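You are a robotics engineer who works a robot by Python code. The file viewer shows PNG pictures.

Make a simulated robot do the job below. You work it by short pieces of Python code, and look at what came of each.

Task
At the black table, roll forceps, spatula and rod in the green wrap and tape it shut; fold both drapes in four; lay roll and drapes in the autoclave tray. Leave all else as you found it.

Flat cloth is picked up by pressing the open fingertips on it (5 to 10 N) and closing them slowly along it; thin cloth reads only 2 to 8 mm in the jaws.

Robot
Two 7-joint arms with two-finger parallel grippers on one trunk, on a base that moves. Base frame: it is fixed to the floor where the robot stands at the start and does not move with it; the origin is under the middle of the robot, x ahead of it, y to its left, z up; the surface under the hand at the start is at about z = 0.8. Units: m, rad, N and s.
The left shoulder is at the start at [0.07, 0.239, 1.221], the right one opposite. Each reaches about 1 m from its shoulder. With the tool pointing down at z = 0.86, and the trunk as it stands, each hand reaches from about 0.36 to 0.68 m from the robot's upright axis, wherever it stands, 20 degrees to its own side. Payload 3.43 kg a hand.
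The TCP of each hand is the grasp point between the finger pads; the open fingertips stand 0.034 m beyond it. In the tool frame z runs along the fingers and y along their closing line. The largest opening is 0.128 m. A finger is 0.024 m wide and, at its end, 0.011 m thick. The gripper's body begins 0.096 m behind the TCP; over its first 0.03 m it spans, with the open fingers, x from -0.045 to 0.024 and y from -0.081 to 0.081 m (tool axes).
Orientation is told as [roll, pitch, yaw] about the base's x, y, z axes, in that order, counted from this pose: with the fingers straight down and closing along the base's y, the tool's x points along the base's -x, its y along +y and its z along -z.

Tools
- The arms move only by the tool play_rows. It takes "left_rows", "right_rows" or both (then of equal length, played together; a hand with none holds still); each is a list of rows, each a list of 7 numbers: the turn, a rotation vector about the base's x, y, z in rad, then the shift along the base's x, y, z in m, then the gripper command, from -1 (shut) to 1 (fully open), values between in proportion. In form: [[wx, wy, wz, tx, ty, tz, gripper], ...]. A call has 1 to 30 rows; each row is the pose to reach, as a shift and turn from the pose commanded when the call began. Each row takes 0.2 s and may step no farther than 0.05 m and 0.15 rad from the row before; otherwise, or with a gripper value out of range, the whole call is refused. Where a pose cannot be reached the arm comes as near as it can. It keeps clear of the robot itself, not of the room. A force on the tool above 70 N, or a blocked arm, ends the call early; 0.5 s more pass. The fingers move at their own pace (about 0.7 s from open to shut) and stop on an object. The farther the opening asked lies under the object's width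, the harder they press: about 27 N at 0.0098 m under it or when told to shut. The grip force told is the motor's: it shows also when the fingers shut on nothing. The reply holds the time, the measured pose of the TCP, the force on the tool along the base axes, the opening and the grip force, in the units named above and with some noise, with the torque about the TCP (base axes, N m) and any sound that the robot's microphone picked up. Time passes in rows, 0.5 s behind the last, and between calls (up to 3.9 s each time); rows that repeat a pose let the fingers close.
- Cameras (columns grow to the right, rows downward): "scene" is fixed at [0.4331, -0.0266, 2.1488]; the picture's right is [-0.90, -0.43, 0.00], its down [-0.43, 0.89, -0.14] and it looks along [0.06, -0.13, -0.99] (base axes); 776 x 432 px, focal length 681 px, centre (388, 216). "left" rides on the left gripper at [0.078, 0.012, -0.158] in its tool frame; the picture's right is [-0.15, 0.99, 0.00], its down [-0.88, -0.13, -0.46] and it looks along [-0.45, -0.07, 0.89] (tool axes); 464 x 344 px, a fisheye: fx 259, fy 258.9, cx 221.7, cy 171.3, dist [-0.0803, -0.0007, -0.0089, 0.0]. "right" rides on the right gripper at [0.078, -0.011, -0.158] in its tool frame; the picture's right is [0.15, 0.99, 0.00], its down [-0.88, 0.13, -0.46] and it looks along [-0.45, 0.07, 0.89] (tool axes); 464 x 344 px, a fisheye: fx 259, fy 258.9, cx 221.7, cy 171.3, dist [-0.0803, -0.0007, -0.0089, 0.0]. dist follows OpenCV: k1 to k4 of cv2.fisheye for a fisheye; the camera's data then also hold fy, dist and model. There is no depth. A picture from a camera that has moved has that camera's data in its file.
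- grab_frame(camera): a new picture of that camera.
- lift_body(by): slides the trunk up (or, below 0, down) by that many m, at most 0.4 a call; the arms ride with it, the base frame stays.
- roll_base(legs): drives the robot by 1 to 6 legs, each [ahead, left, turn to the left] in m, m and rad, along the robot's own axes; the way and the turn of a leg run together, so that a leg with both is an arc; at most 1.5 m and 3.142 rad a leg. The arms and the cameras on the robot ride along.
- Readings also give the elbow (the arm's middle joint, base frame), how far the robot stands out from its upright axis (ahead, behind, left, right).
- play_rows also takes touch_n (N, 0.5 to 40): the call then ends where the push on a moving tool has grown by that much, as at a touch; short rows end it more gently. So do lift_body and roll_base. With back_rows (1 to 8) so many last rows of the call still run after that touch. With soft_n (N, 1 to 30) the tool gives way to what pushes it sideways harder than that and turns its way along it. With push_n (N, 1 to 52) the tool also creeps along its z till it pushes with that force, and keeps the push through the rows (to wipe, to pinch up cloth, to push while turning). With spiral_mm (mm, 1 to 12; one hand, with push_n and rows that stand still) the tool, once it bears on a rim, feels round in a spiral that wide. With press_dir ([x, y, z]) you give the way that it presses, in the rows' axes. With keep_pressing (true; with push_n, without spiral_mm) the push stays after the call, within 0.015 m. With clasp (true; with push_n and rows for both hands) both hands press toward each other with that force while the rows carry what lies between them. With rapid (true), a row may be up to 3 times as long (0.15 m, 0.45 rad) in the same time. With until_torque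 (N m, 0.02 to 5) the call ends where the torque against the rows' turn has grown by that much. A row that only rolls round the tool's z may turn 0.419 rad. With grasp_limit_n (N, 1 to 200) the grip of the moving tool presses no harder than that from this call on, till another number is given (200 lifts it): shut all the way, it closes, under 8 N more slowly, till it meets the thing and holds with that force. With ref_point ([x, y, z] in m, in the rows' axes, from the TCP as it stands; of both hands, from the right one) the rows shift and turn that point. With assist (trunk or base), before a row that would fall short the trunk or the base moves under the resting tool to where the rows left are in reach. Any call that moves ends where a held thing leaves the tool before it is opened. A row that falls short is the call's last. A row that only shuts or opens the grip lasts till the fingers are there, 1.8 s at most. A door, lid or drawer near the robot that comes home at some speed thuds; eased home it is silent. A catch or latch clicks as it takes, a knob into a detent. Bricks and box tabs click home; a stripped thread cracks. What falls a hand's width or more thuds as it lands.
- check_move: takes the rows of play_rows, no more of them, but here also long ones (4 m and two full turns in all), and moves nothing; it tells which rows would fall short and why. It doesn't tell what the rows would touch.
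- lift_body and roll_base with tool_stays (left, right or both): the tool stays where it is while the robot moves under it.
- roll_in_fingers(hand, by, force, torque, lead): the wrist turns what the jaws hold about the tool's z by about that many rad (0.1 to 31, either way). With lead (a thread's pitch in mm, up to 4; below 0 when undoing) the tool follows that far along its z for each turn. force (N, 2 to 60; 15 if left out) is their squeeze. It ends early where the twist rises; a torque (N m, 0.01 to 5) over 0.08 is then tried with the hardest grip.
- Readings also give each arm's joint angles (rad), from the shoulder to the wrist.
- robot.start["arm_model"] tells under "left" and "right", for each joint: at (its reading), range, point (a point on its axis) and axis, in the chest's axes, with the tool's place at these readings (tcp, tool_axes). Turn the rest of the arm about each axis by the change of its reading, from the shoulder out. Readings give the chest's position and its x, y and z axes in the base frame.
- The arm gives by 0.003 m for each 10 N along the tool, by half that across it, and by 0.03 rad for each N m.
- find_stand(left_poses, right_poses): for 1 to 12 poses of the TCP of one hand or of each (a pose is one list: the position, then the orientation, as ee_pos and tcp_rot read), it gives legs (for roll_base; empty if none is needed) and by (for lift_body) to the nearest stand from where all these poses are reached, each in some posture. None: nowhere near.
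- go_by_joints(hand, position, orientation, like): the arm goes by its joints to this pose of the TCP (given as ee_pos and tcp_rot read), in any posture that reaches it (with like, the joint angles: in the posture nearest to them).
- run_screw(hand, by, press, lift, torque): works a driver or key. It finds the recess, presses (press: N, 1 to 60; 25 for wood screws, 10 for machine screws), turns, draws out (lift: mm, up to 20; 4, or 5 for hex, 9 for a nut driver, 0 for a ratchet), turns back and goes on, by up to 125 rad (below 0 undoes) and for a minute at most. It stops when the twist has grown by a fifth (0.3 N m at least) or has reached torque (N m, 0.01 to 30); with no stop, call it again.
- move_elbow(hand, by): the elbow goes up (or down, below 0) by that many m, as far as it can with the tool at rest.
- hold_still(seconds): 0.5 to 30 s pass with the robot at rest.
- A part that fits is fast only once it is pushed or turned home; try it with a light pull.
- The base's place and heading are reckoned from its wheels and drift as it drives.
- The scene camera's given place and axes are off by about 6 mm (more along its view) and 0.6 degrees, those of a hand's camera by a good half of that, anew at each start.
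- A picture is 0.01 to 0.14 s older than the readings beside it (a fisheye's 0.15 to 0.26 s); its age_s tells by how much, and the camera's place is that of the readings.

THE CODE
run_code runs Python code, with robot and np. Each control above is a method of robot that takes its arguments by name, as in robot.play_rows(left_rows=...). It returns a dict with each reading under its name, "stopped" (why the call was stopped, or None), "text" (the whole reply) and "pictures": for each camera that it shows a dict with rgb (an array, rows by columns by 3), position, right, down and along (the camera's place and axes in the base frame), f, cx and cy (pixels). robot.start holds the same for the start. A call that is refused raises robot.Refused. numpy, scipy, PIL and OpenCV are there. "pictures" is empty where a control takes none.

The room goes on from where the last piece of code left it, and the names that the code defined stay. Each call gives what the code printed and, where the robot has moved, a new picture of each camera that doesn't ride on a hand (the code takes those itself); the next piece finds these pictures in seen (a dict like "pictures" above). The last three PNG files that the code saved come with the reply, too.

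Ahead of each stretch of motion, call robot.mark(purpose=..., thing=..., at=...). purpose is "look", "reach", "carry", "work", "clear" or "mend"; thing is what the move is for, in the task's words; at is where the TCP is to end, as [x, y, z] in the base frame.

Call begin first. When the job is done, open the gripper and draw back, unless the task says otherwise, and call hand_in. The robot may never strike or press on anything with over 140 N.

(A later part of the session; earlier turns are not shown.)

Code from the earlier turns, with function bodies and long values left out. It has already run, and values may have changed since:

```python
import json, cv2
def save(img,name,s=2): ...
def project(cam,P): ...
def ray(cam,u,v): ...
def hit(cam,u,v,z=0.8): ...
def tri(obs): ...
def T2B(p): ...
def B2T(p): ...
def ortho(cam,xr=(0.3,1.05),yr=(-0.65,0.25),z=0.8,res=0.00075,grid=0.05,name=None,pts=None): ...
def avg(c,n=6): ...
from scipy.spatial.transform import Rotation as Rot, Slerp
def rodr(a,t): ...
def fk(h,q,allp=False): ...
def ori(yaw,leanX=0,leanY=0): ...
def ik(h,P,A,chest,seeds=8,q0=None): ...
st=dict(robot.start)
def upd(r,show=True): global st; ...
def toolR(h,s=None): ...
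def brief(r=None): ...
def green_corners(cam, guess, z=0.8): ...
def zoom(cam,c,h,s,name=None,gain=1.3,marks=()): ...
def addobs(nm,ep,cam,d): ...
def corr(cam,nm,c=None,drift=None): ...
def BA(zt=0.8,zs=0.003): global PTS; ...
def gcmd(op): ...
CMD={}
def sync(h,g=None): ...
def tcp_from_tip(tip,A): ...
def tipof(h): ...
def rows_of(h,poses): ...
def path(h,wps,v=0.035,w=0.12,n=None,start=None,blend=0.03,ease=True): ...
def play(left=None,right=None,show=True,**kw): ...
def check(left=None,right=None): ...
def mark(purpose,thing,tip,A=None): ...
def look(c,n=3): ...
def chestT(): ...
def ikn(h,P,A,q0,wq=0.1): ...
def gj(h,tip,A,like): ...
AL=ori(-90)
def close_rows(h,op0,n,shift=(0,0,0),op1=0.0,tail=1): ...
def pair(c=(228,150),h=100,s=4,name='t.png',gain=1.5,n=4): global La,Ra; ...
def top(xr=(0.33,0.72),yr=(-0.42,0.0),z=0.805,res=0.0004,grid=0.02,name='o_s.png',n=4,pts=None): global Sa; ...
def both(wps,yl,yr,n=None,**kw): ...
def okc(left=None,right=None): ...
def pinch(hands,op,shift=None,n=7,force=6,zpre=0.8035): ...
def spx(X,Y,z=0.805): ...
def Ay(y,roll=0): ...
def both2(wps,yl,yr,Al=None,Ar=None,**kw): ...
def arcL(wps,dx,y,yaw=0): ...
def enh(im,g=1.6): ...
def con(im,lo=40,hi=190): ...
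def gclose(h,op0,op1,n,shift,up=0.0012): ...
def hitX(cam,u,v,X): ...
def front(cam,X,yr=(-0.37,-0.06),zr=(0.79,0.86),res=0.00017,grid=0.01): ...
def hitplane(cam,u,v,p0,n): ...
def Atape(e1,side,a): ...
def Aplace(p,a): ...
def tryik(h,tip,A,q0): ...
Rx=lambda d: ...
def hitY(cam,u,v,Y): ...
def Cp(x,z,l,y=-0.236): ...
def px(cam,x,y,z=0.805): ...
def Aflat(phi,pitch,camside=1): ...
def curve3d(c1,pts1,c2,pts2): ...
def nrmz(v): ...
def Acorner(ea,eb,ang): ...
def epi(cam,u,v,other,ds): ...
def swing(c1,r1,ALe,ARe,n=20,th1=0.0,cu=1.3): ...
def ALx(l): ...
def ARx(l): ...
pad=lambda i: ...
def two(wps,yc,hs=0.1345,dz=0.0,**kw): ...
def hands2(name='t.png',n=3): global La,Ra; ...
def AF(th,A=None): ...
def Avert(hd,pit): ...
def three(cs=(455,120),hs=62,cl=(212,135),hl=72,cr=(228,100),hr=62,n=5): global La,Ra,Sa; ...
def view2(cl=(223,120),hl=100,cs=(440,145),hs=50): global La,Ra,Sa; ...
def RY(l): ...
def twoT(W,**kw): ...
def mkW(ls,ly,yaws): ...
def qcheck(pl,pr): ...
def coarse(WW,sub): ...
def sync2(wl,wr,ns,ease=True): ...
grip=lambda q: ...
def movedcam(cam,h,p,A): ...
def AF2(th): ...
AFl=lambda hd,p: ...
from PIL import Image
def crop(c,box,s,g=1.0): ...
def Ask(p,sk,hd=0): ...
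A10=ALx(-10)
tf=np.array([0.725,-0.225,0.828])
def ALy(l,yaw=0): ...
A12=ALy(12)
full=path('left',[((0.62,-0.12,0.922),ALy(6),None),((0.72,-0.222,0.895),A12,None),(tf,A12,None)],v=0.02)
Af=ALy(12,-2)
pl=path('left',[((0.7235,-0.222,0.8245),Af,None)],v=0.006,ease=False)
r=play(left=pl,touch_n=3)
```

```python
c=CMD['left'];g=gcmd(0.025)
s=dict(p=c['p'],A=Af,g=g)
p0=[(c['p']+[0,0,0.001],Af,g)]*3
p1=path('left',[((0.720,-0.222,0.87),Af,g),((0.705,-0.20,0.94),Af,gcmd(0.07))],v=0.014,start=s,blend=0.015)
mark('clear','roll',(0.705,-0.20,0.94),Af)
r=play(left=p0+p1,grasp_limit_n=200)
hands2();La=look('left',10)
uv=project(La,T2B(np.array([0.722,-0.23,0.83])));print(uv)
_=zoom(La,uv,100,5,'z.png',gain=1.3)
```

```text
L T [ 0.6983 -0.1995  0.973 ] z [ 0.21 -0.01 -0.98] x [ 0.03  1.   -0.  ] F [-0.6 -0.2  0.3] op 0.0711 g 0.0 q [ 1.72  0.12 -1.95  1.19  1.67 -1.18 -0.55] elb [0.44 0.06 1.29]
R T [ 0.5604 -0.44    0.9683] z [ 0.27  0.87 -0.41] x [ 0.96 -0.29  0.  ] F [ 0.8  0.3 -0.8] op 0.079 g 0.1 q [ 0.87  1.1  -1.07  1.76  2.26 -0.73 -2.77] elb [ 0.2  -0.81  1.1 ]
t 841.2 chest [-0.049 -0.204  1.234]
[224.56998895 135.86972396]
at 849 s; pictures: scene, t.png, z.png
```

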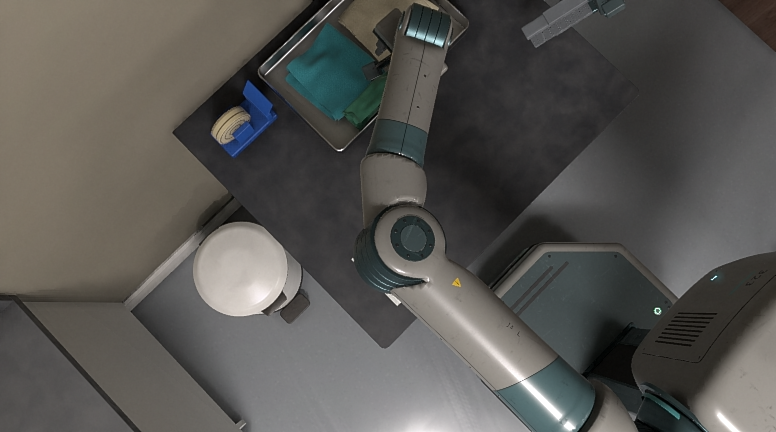

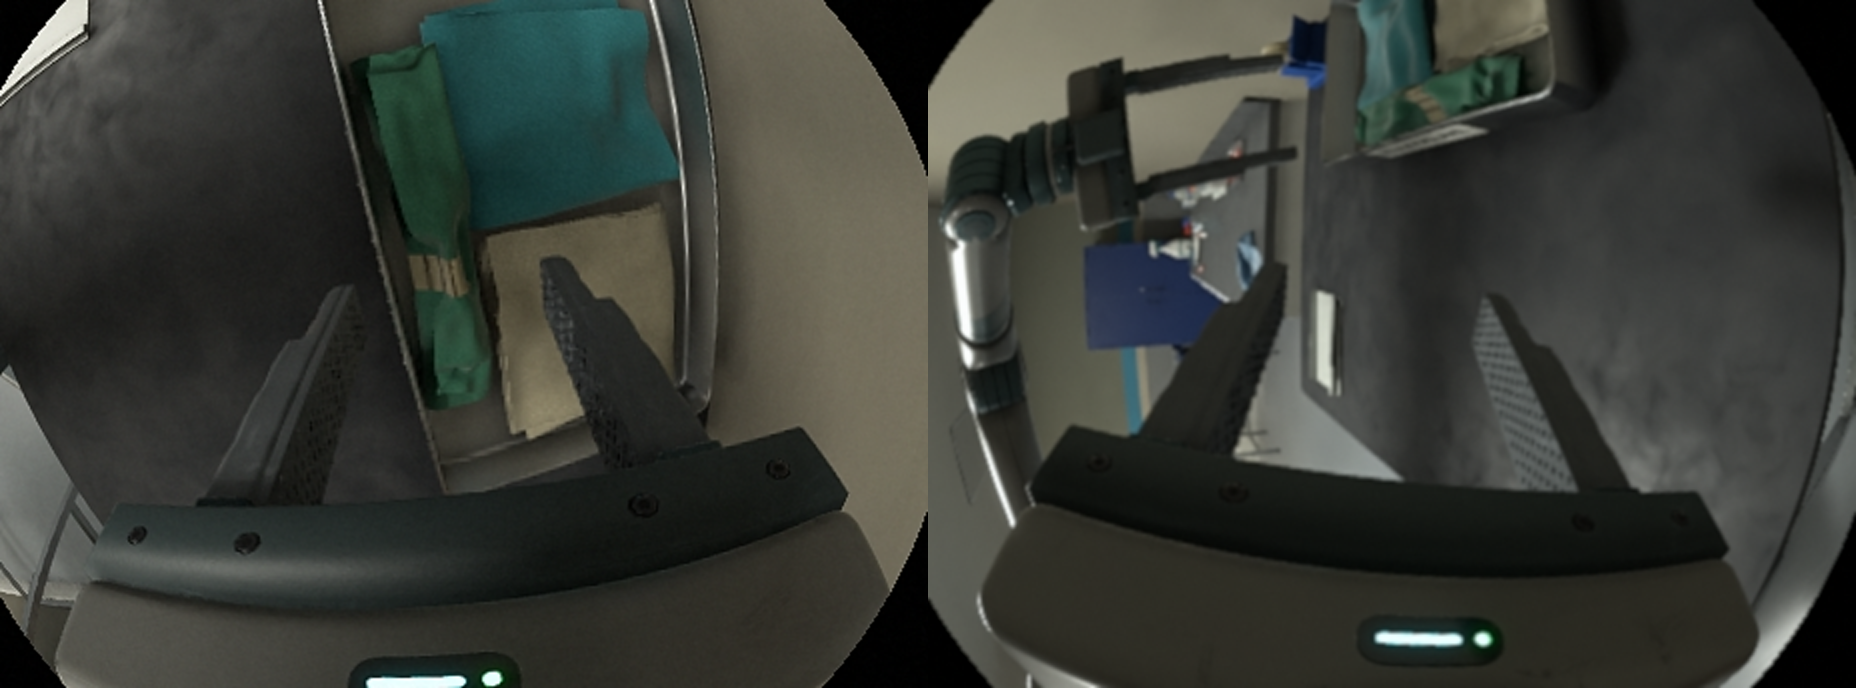

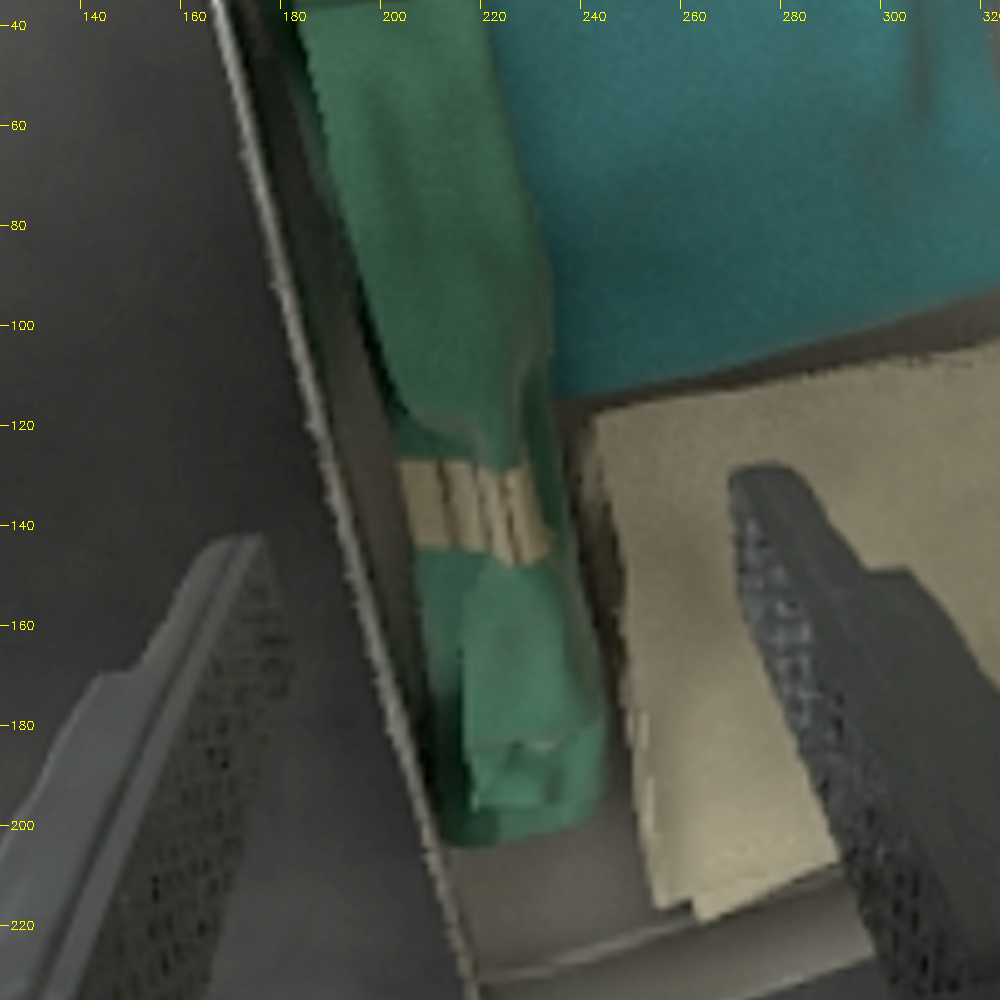

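```python
Lfin=La
Image.fromarray(np.hstack([zoom(La,(222,140),30,14,gain=1.5),zoom(look('right',8),(255,50),42,10,gain=1.6)])).save('z2.png')
tl=(0.47,0.14,1.0)
pl=path('left',[((0.62,-0.08,0.985),ALy(6),gcmd(0.08)),(tl,AL,None)],v=0.035,blend=0.04)
print(len(pl),qcheck(pl,None))
mark('clear','roll',tl,AL)
r=play(left=pl)
top((0.33,0.98),(-0.58,0.2),z=0.81,res=0.0005,n=10)
hands2()
```

```text
16 every row is in reach
L T [0.4707 0.1397 1.0336] z [ 0.  0. -1.] x [0. 1. 0.] F [ 0.5 -0.2 -0.2] op 0.0798 g 0.1 q [ 2.01  1.02 -2.04  2.03  1.73 -1.39 -0.63] elb [0.24 0.39 1.33]
R T [ 0.5603 -0.4391  0.9685] z [ 0.27  0.87 -0.41] x [ 0.96 -0.29  0.  ] F [ 0.8  0.1 -0.7] op 0.079 g 0.0 q [ 0.87  1.1  -1.07  1.75  2.27 -0.73 -2.77] elb [ 0.2  -0.81  1.1 ]
t 861.5 chest [-0.05  -0.203  1.235]
at 870 s; pictures: scene, z2.png, o_s.png, t.png
```

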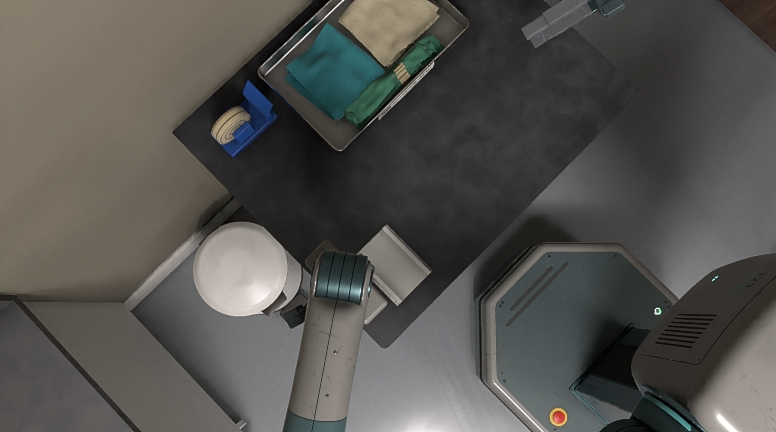

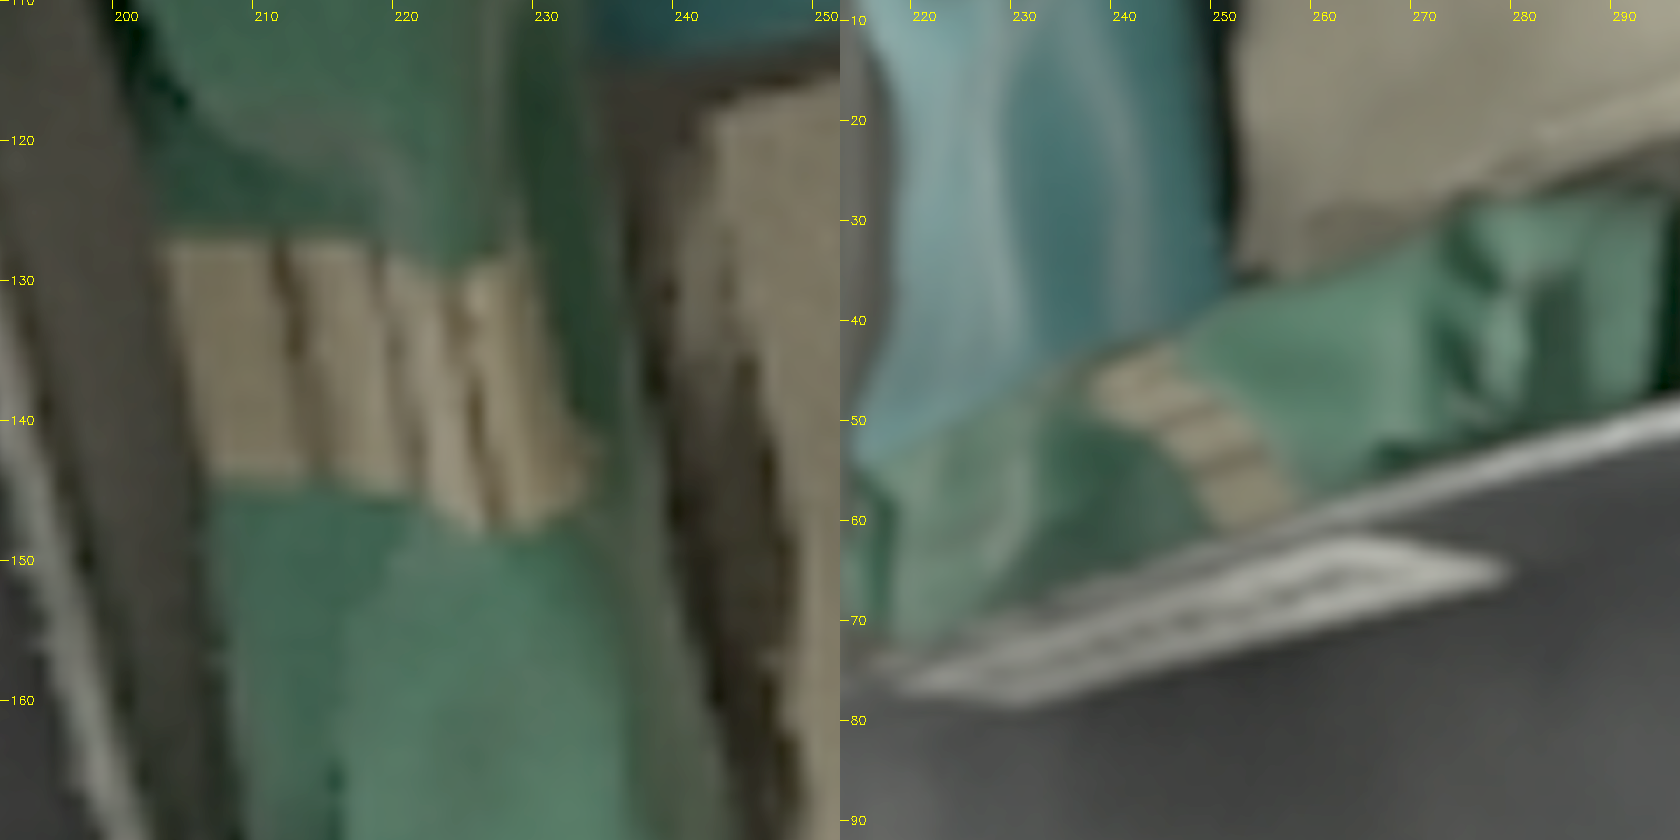

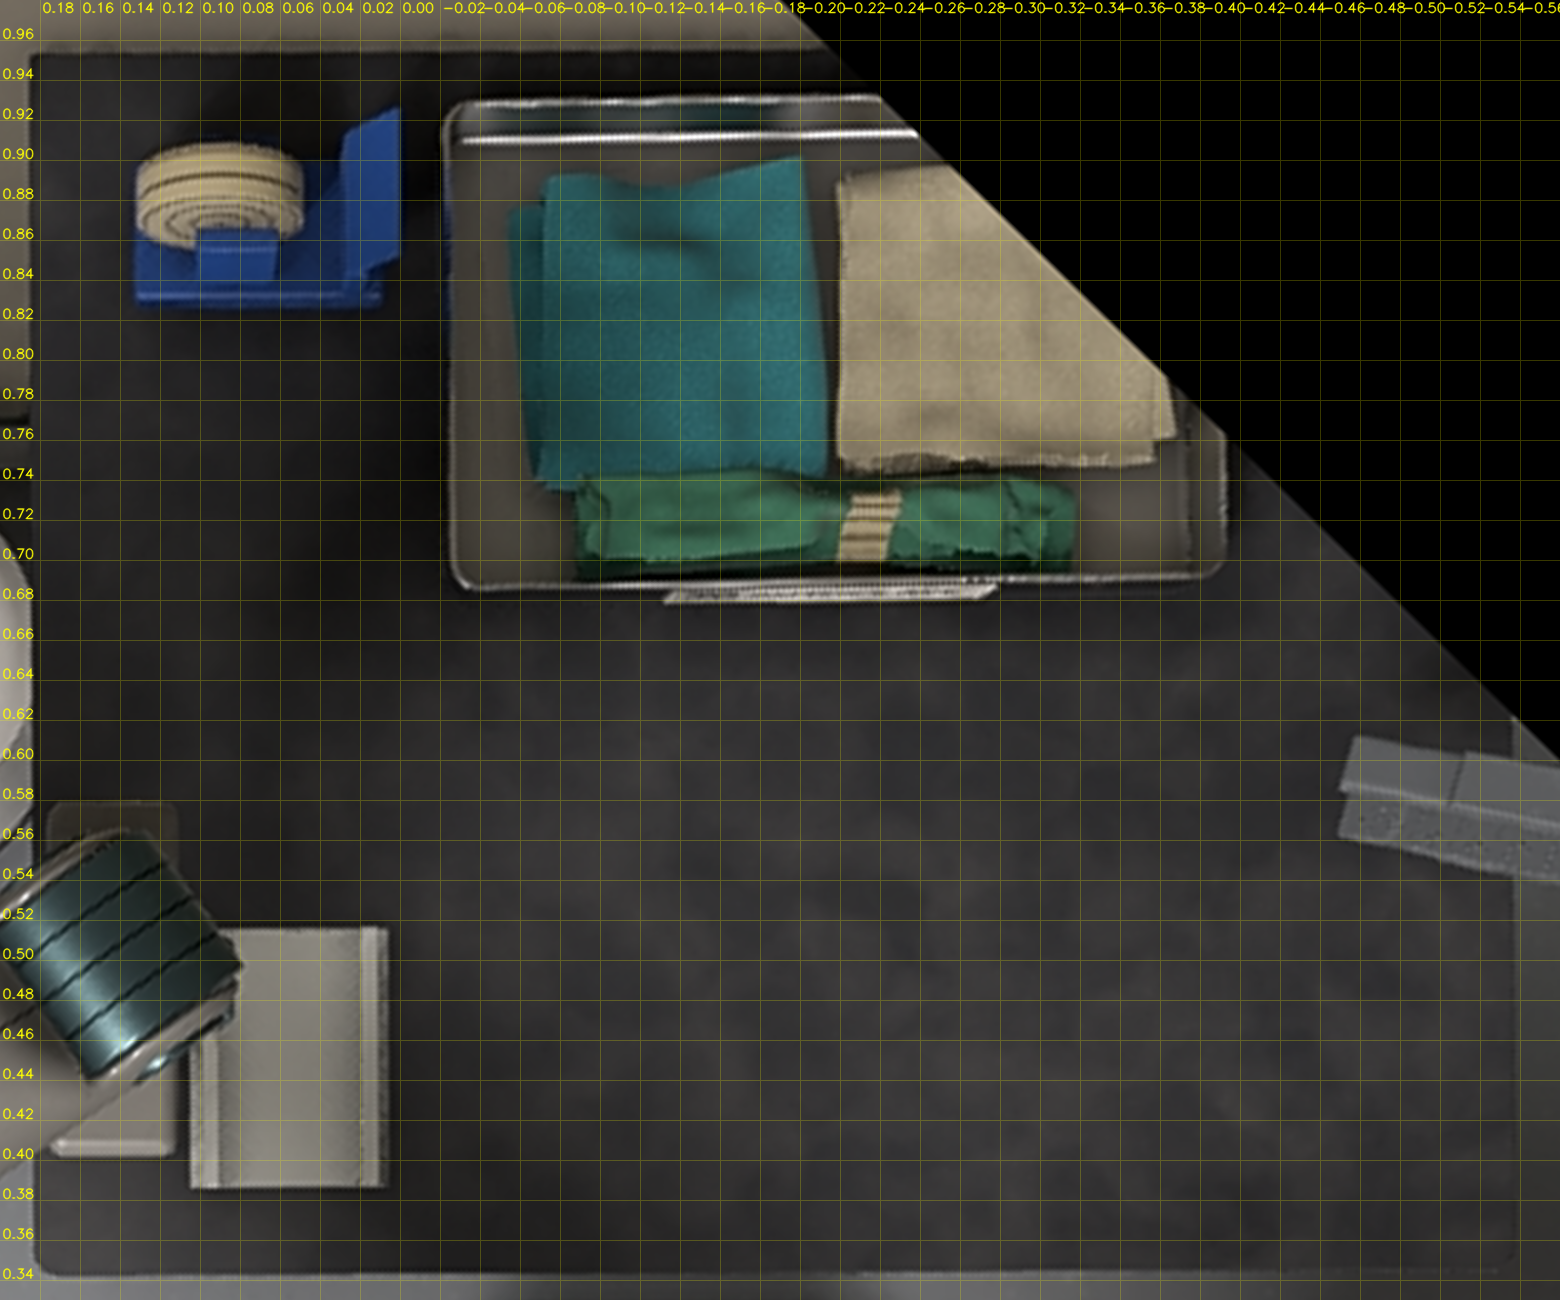

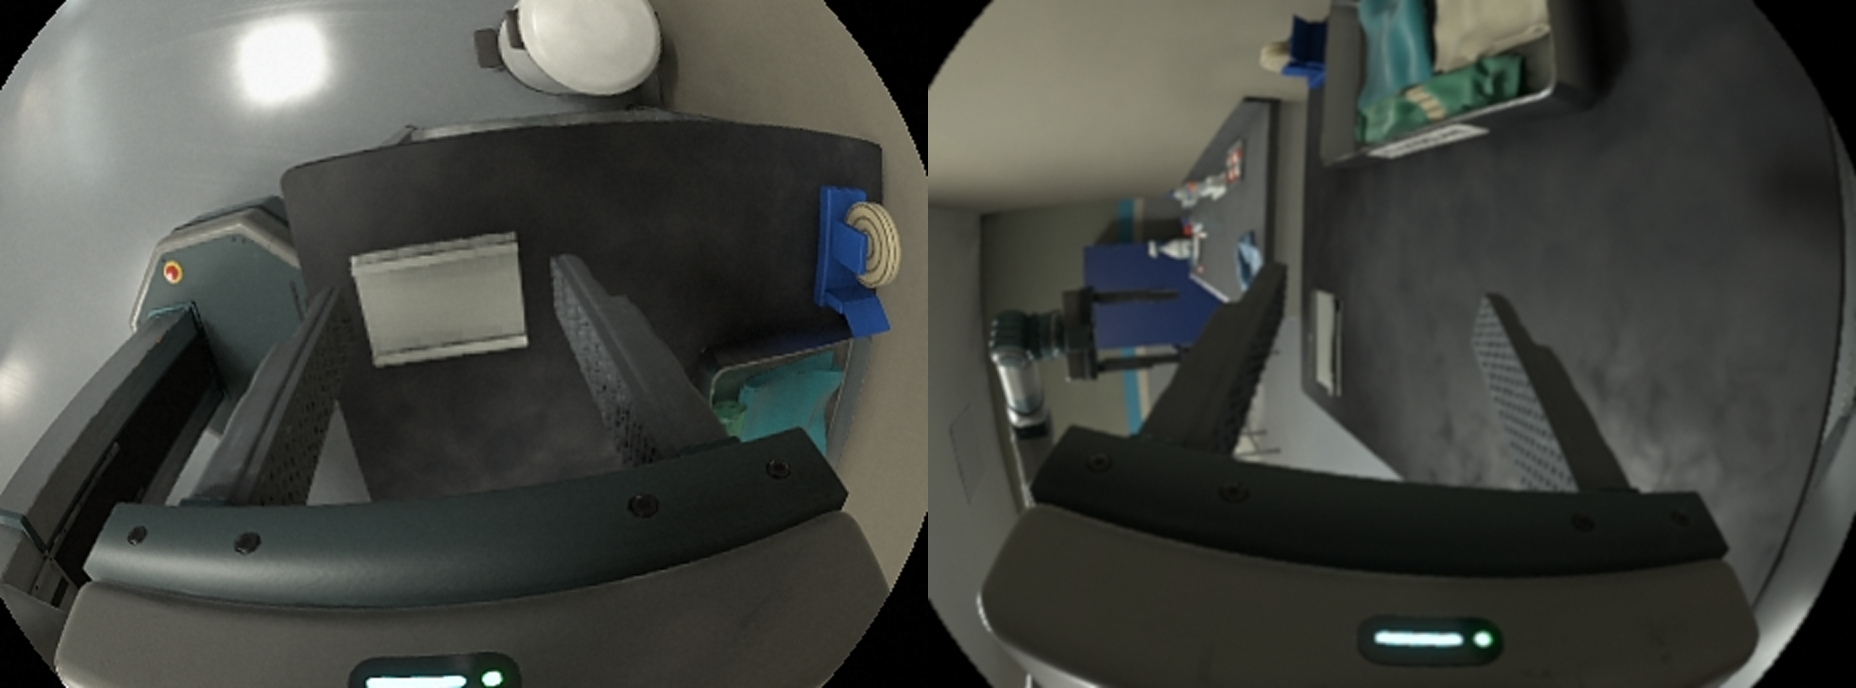

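```python
Sa=look('scene',10)
s0=robot.start['pictures']['scene']['rgb']
Image.fromarray(cv2.resize(np.vstack([s0,Sa['rgb']]),None,fx=1.6,fy=1.6,interpolation=cv2.INTER_CUBIC)).save('cmp.png')
_=zoom(Sa,(393,78),60,9,'z.png',gain=1.5)
brief()
```

```text
L T [0.4707 0.1397 1.0336] z [ 0.  0. -1.] x [0. 1. 0.] F [ 0.5 -0.2 -0.2] op 0.0798 g 0.1 q [ 2.01  1.02 -2.04  2.03  1.73 -1.39 -0.63] elb [0.24 0.39 1.33]
R T [ 0.5603 -0.4391  0.9685] z [ 0.27  0.87 -0.41] x [ 0.96 -0.29  0.  ] F [ 0.8  0.1 -0.7] op 0.079 g 0.0 q [ 0.87  1.1  -1.07  1.75  2.27 -0.73 -2.77] elb [ 0.2  -0.81  1.1 ]
t 861.5 chest [-0.05  -0.203  1.235]
at 878 s; pictures: cmp.png, z.png
```

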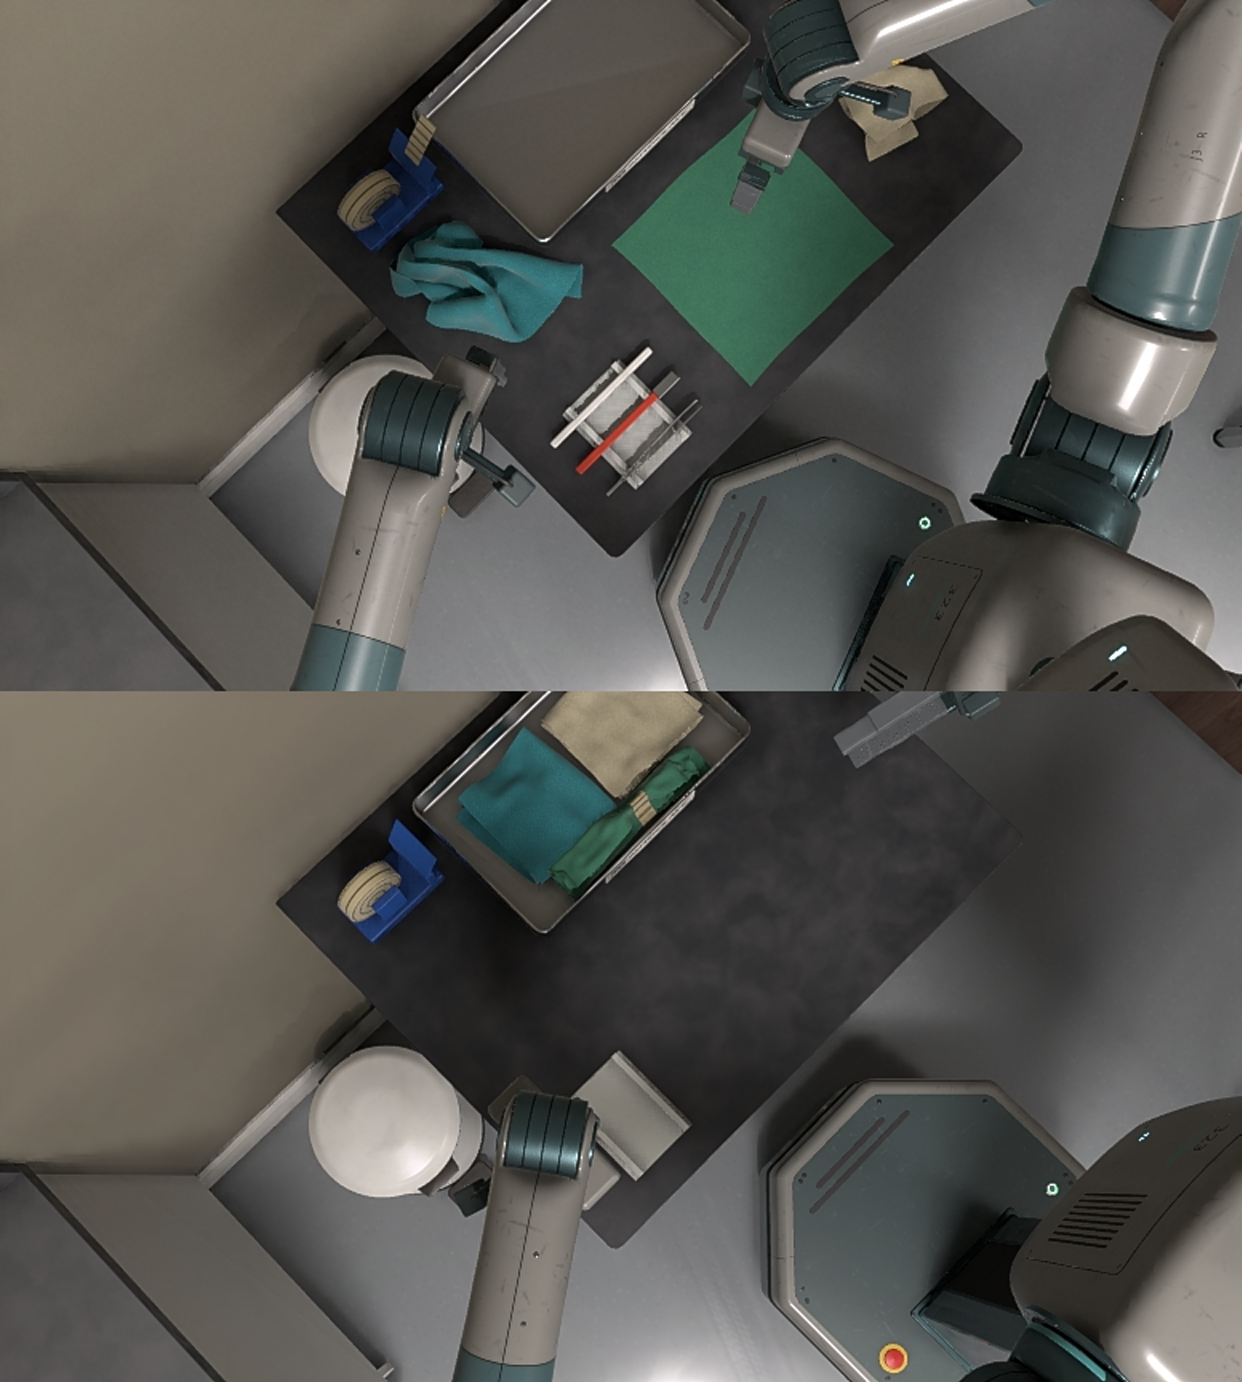

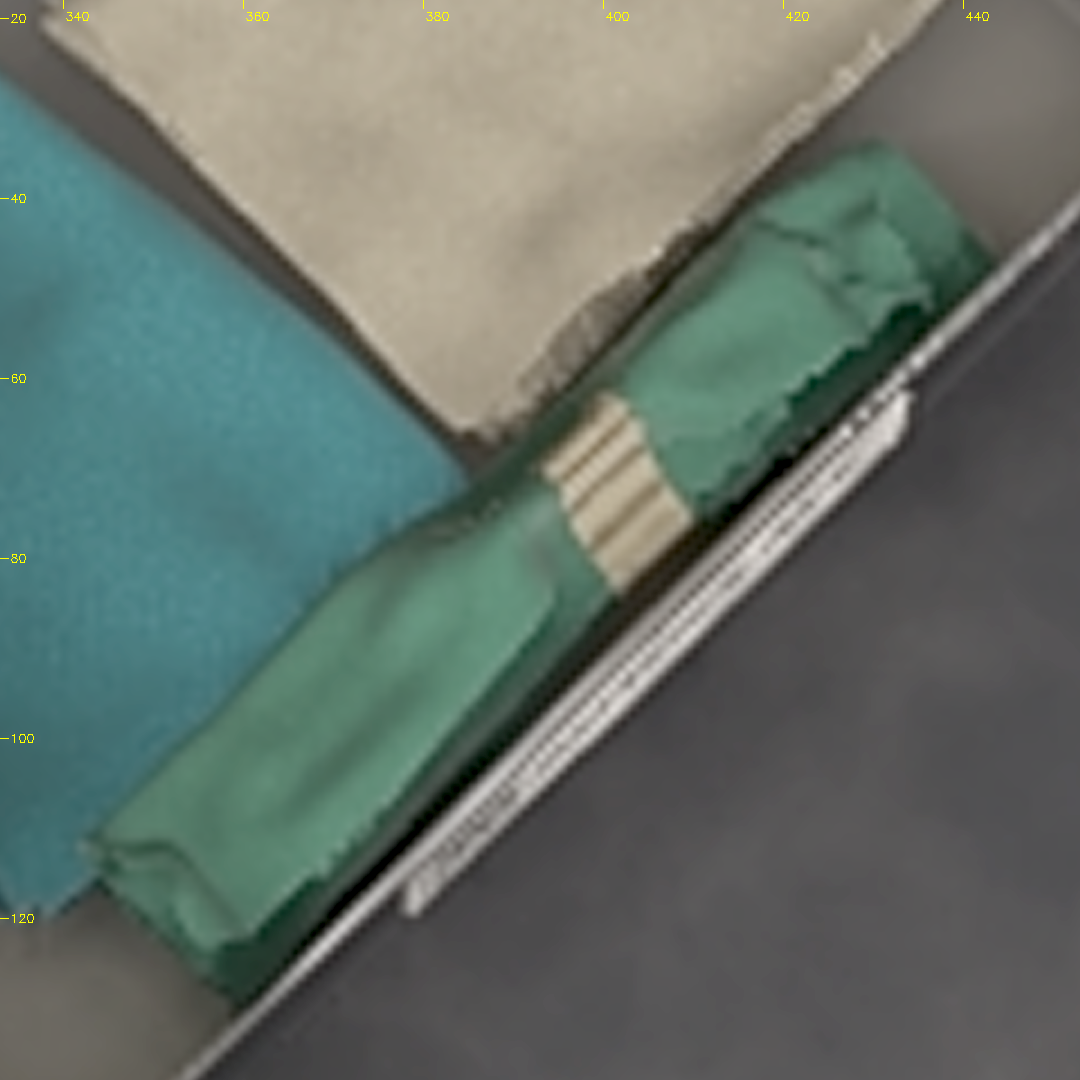

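Request:
hand_in()

```text
Handed in.
```

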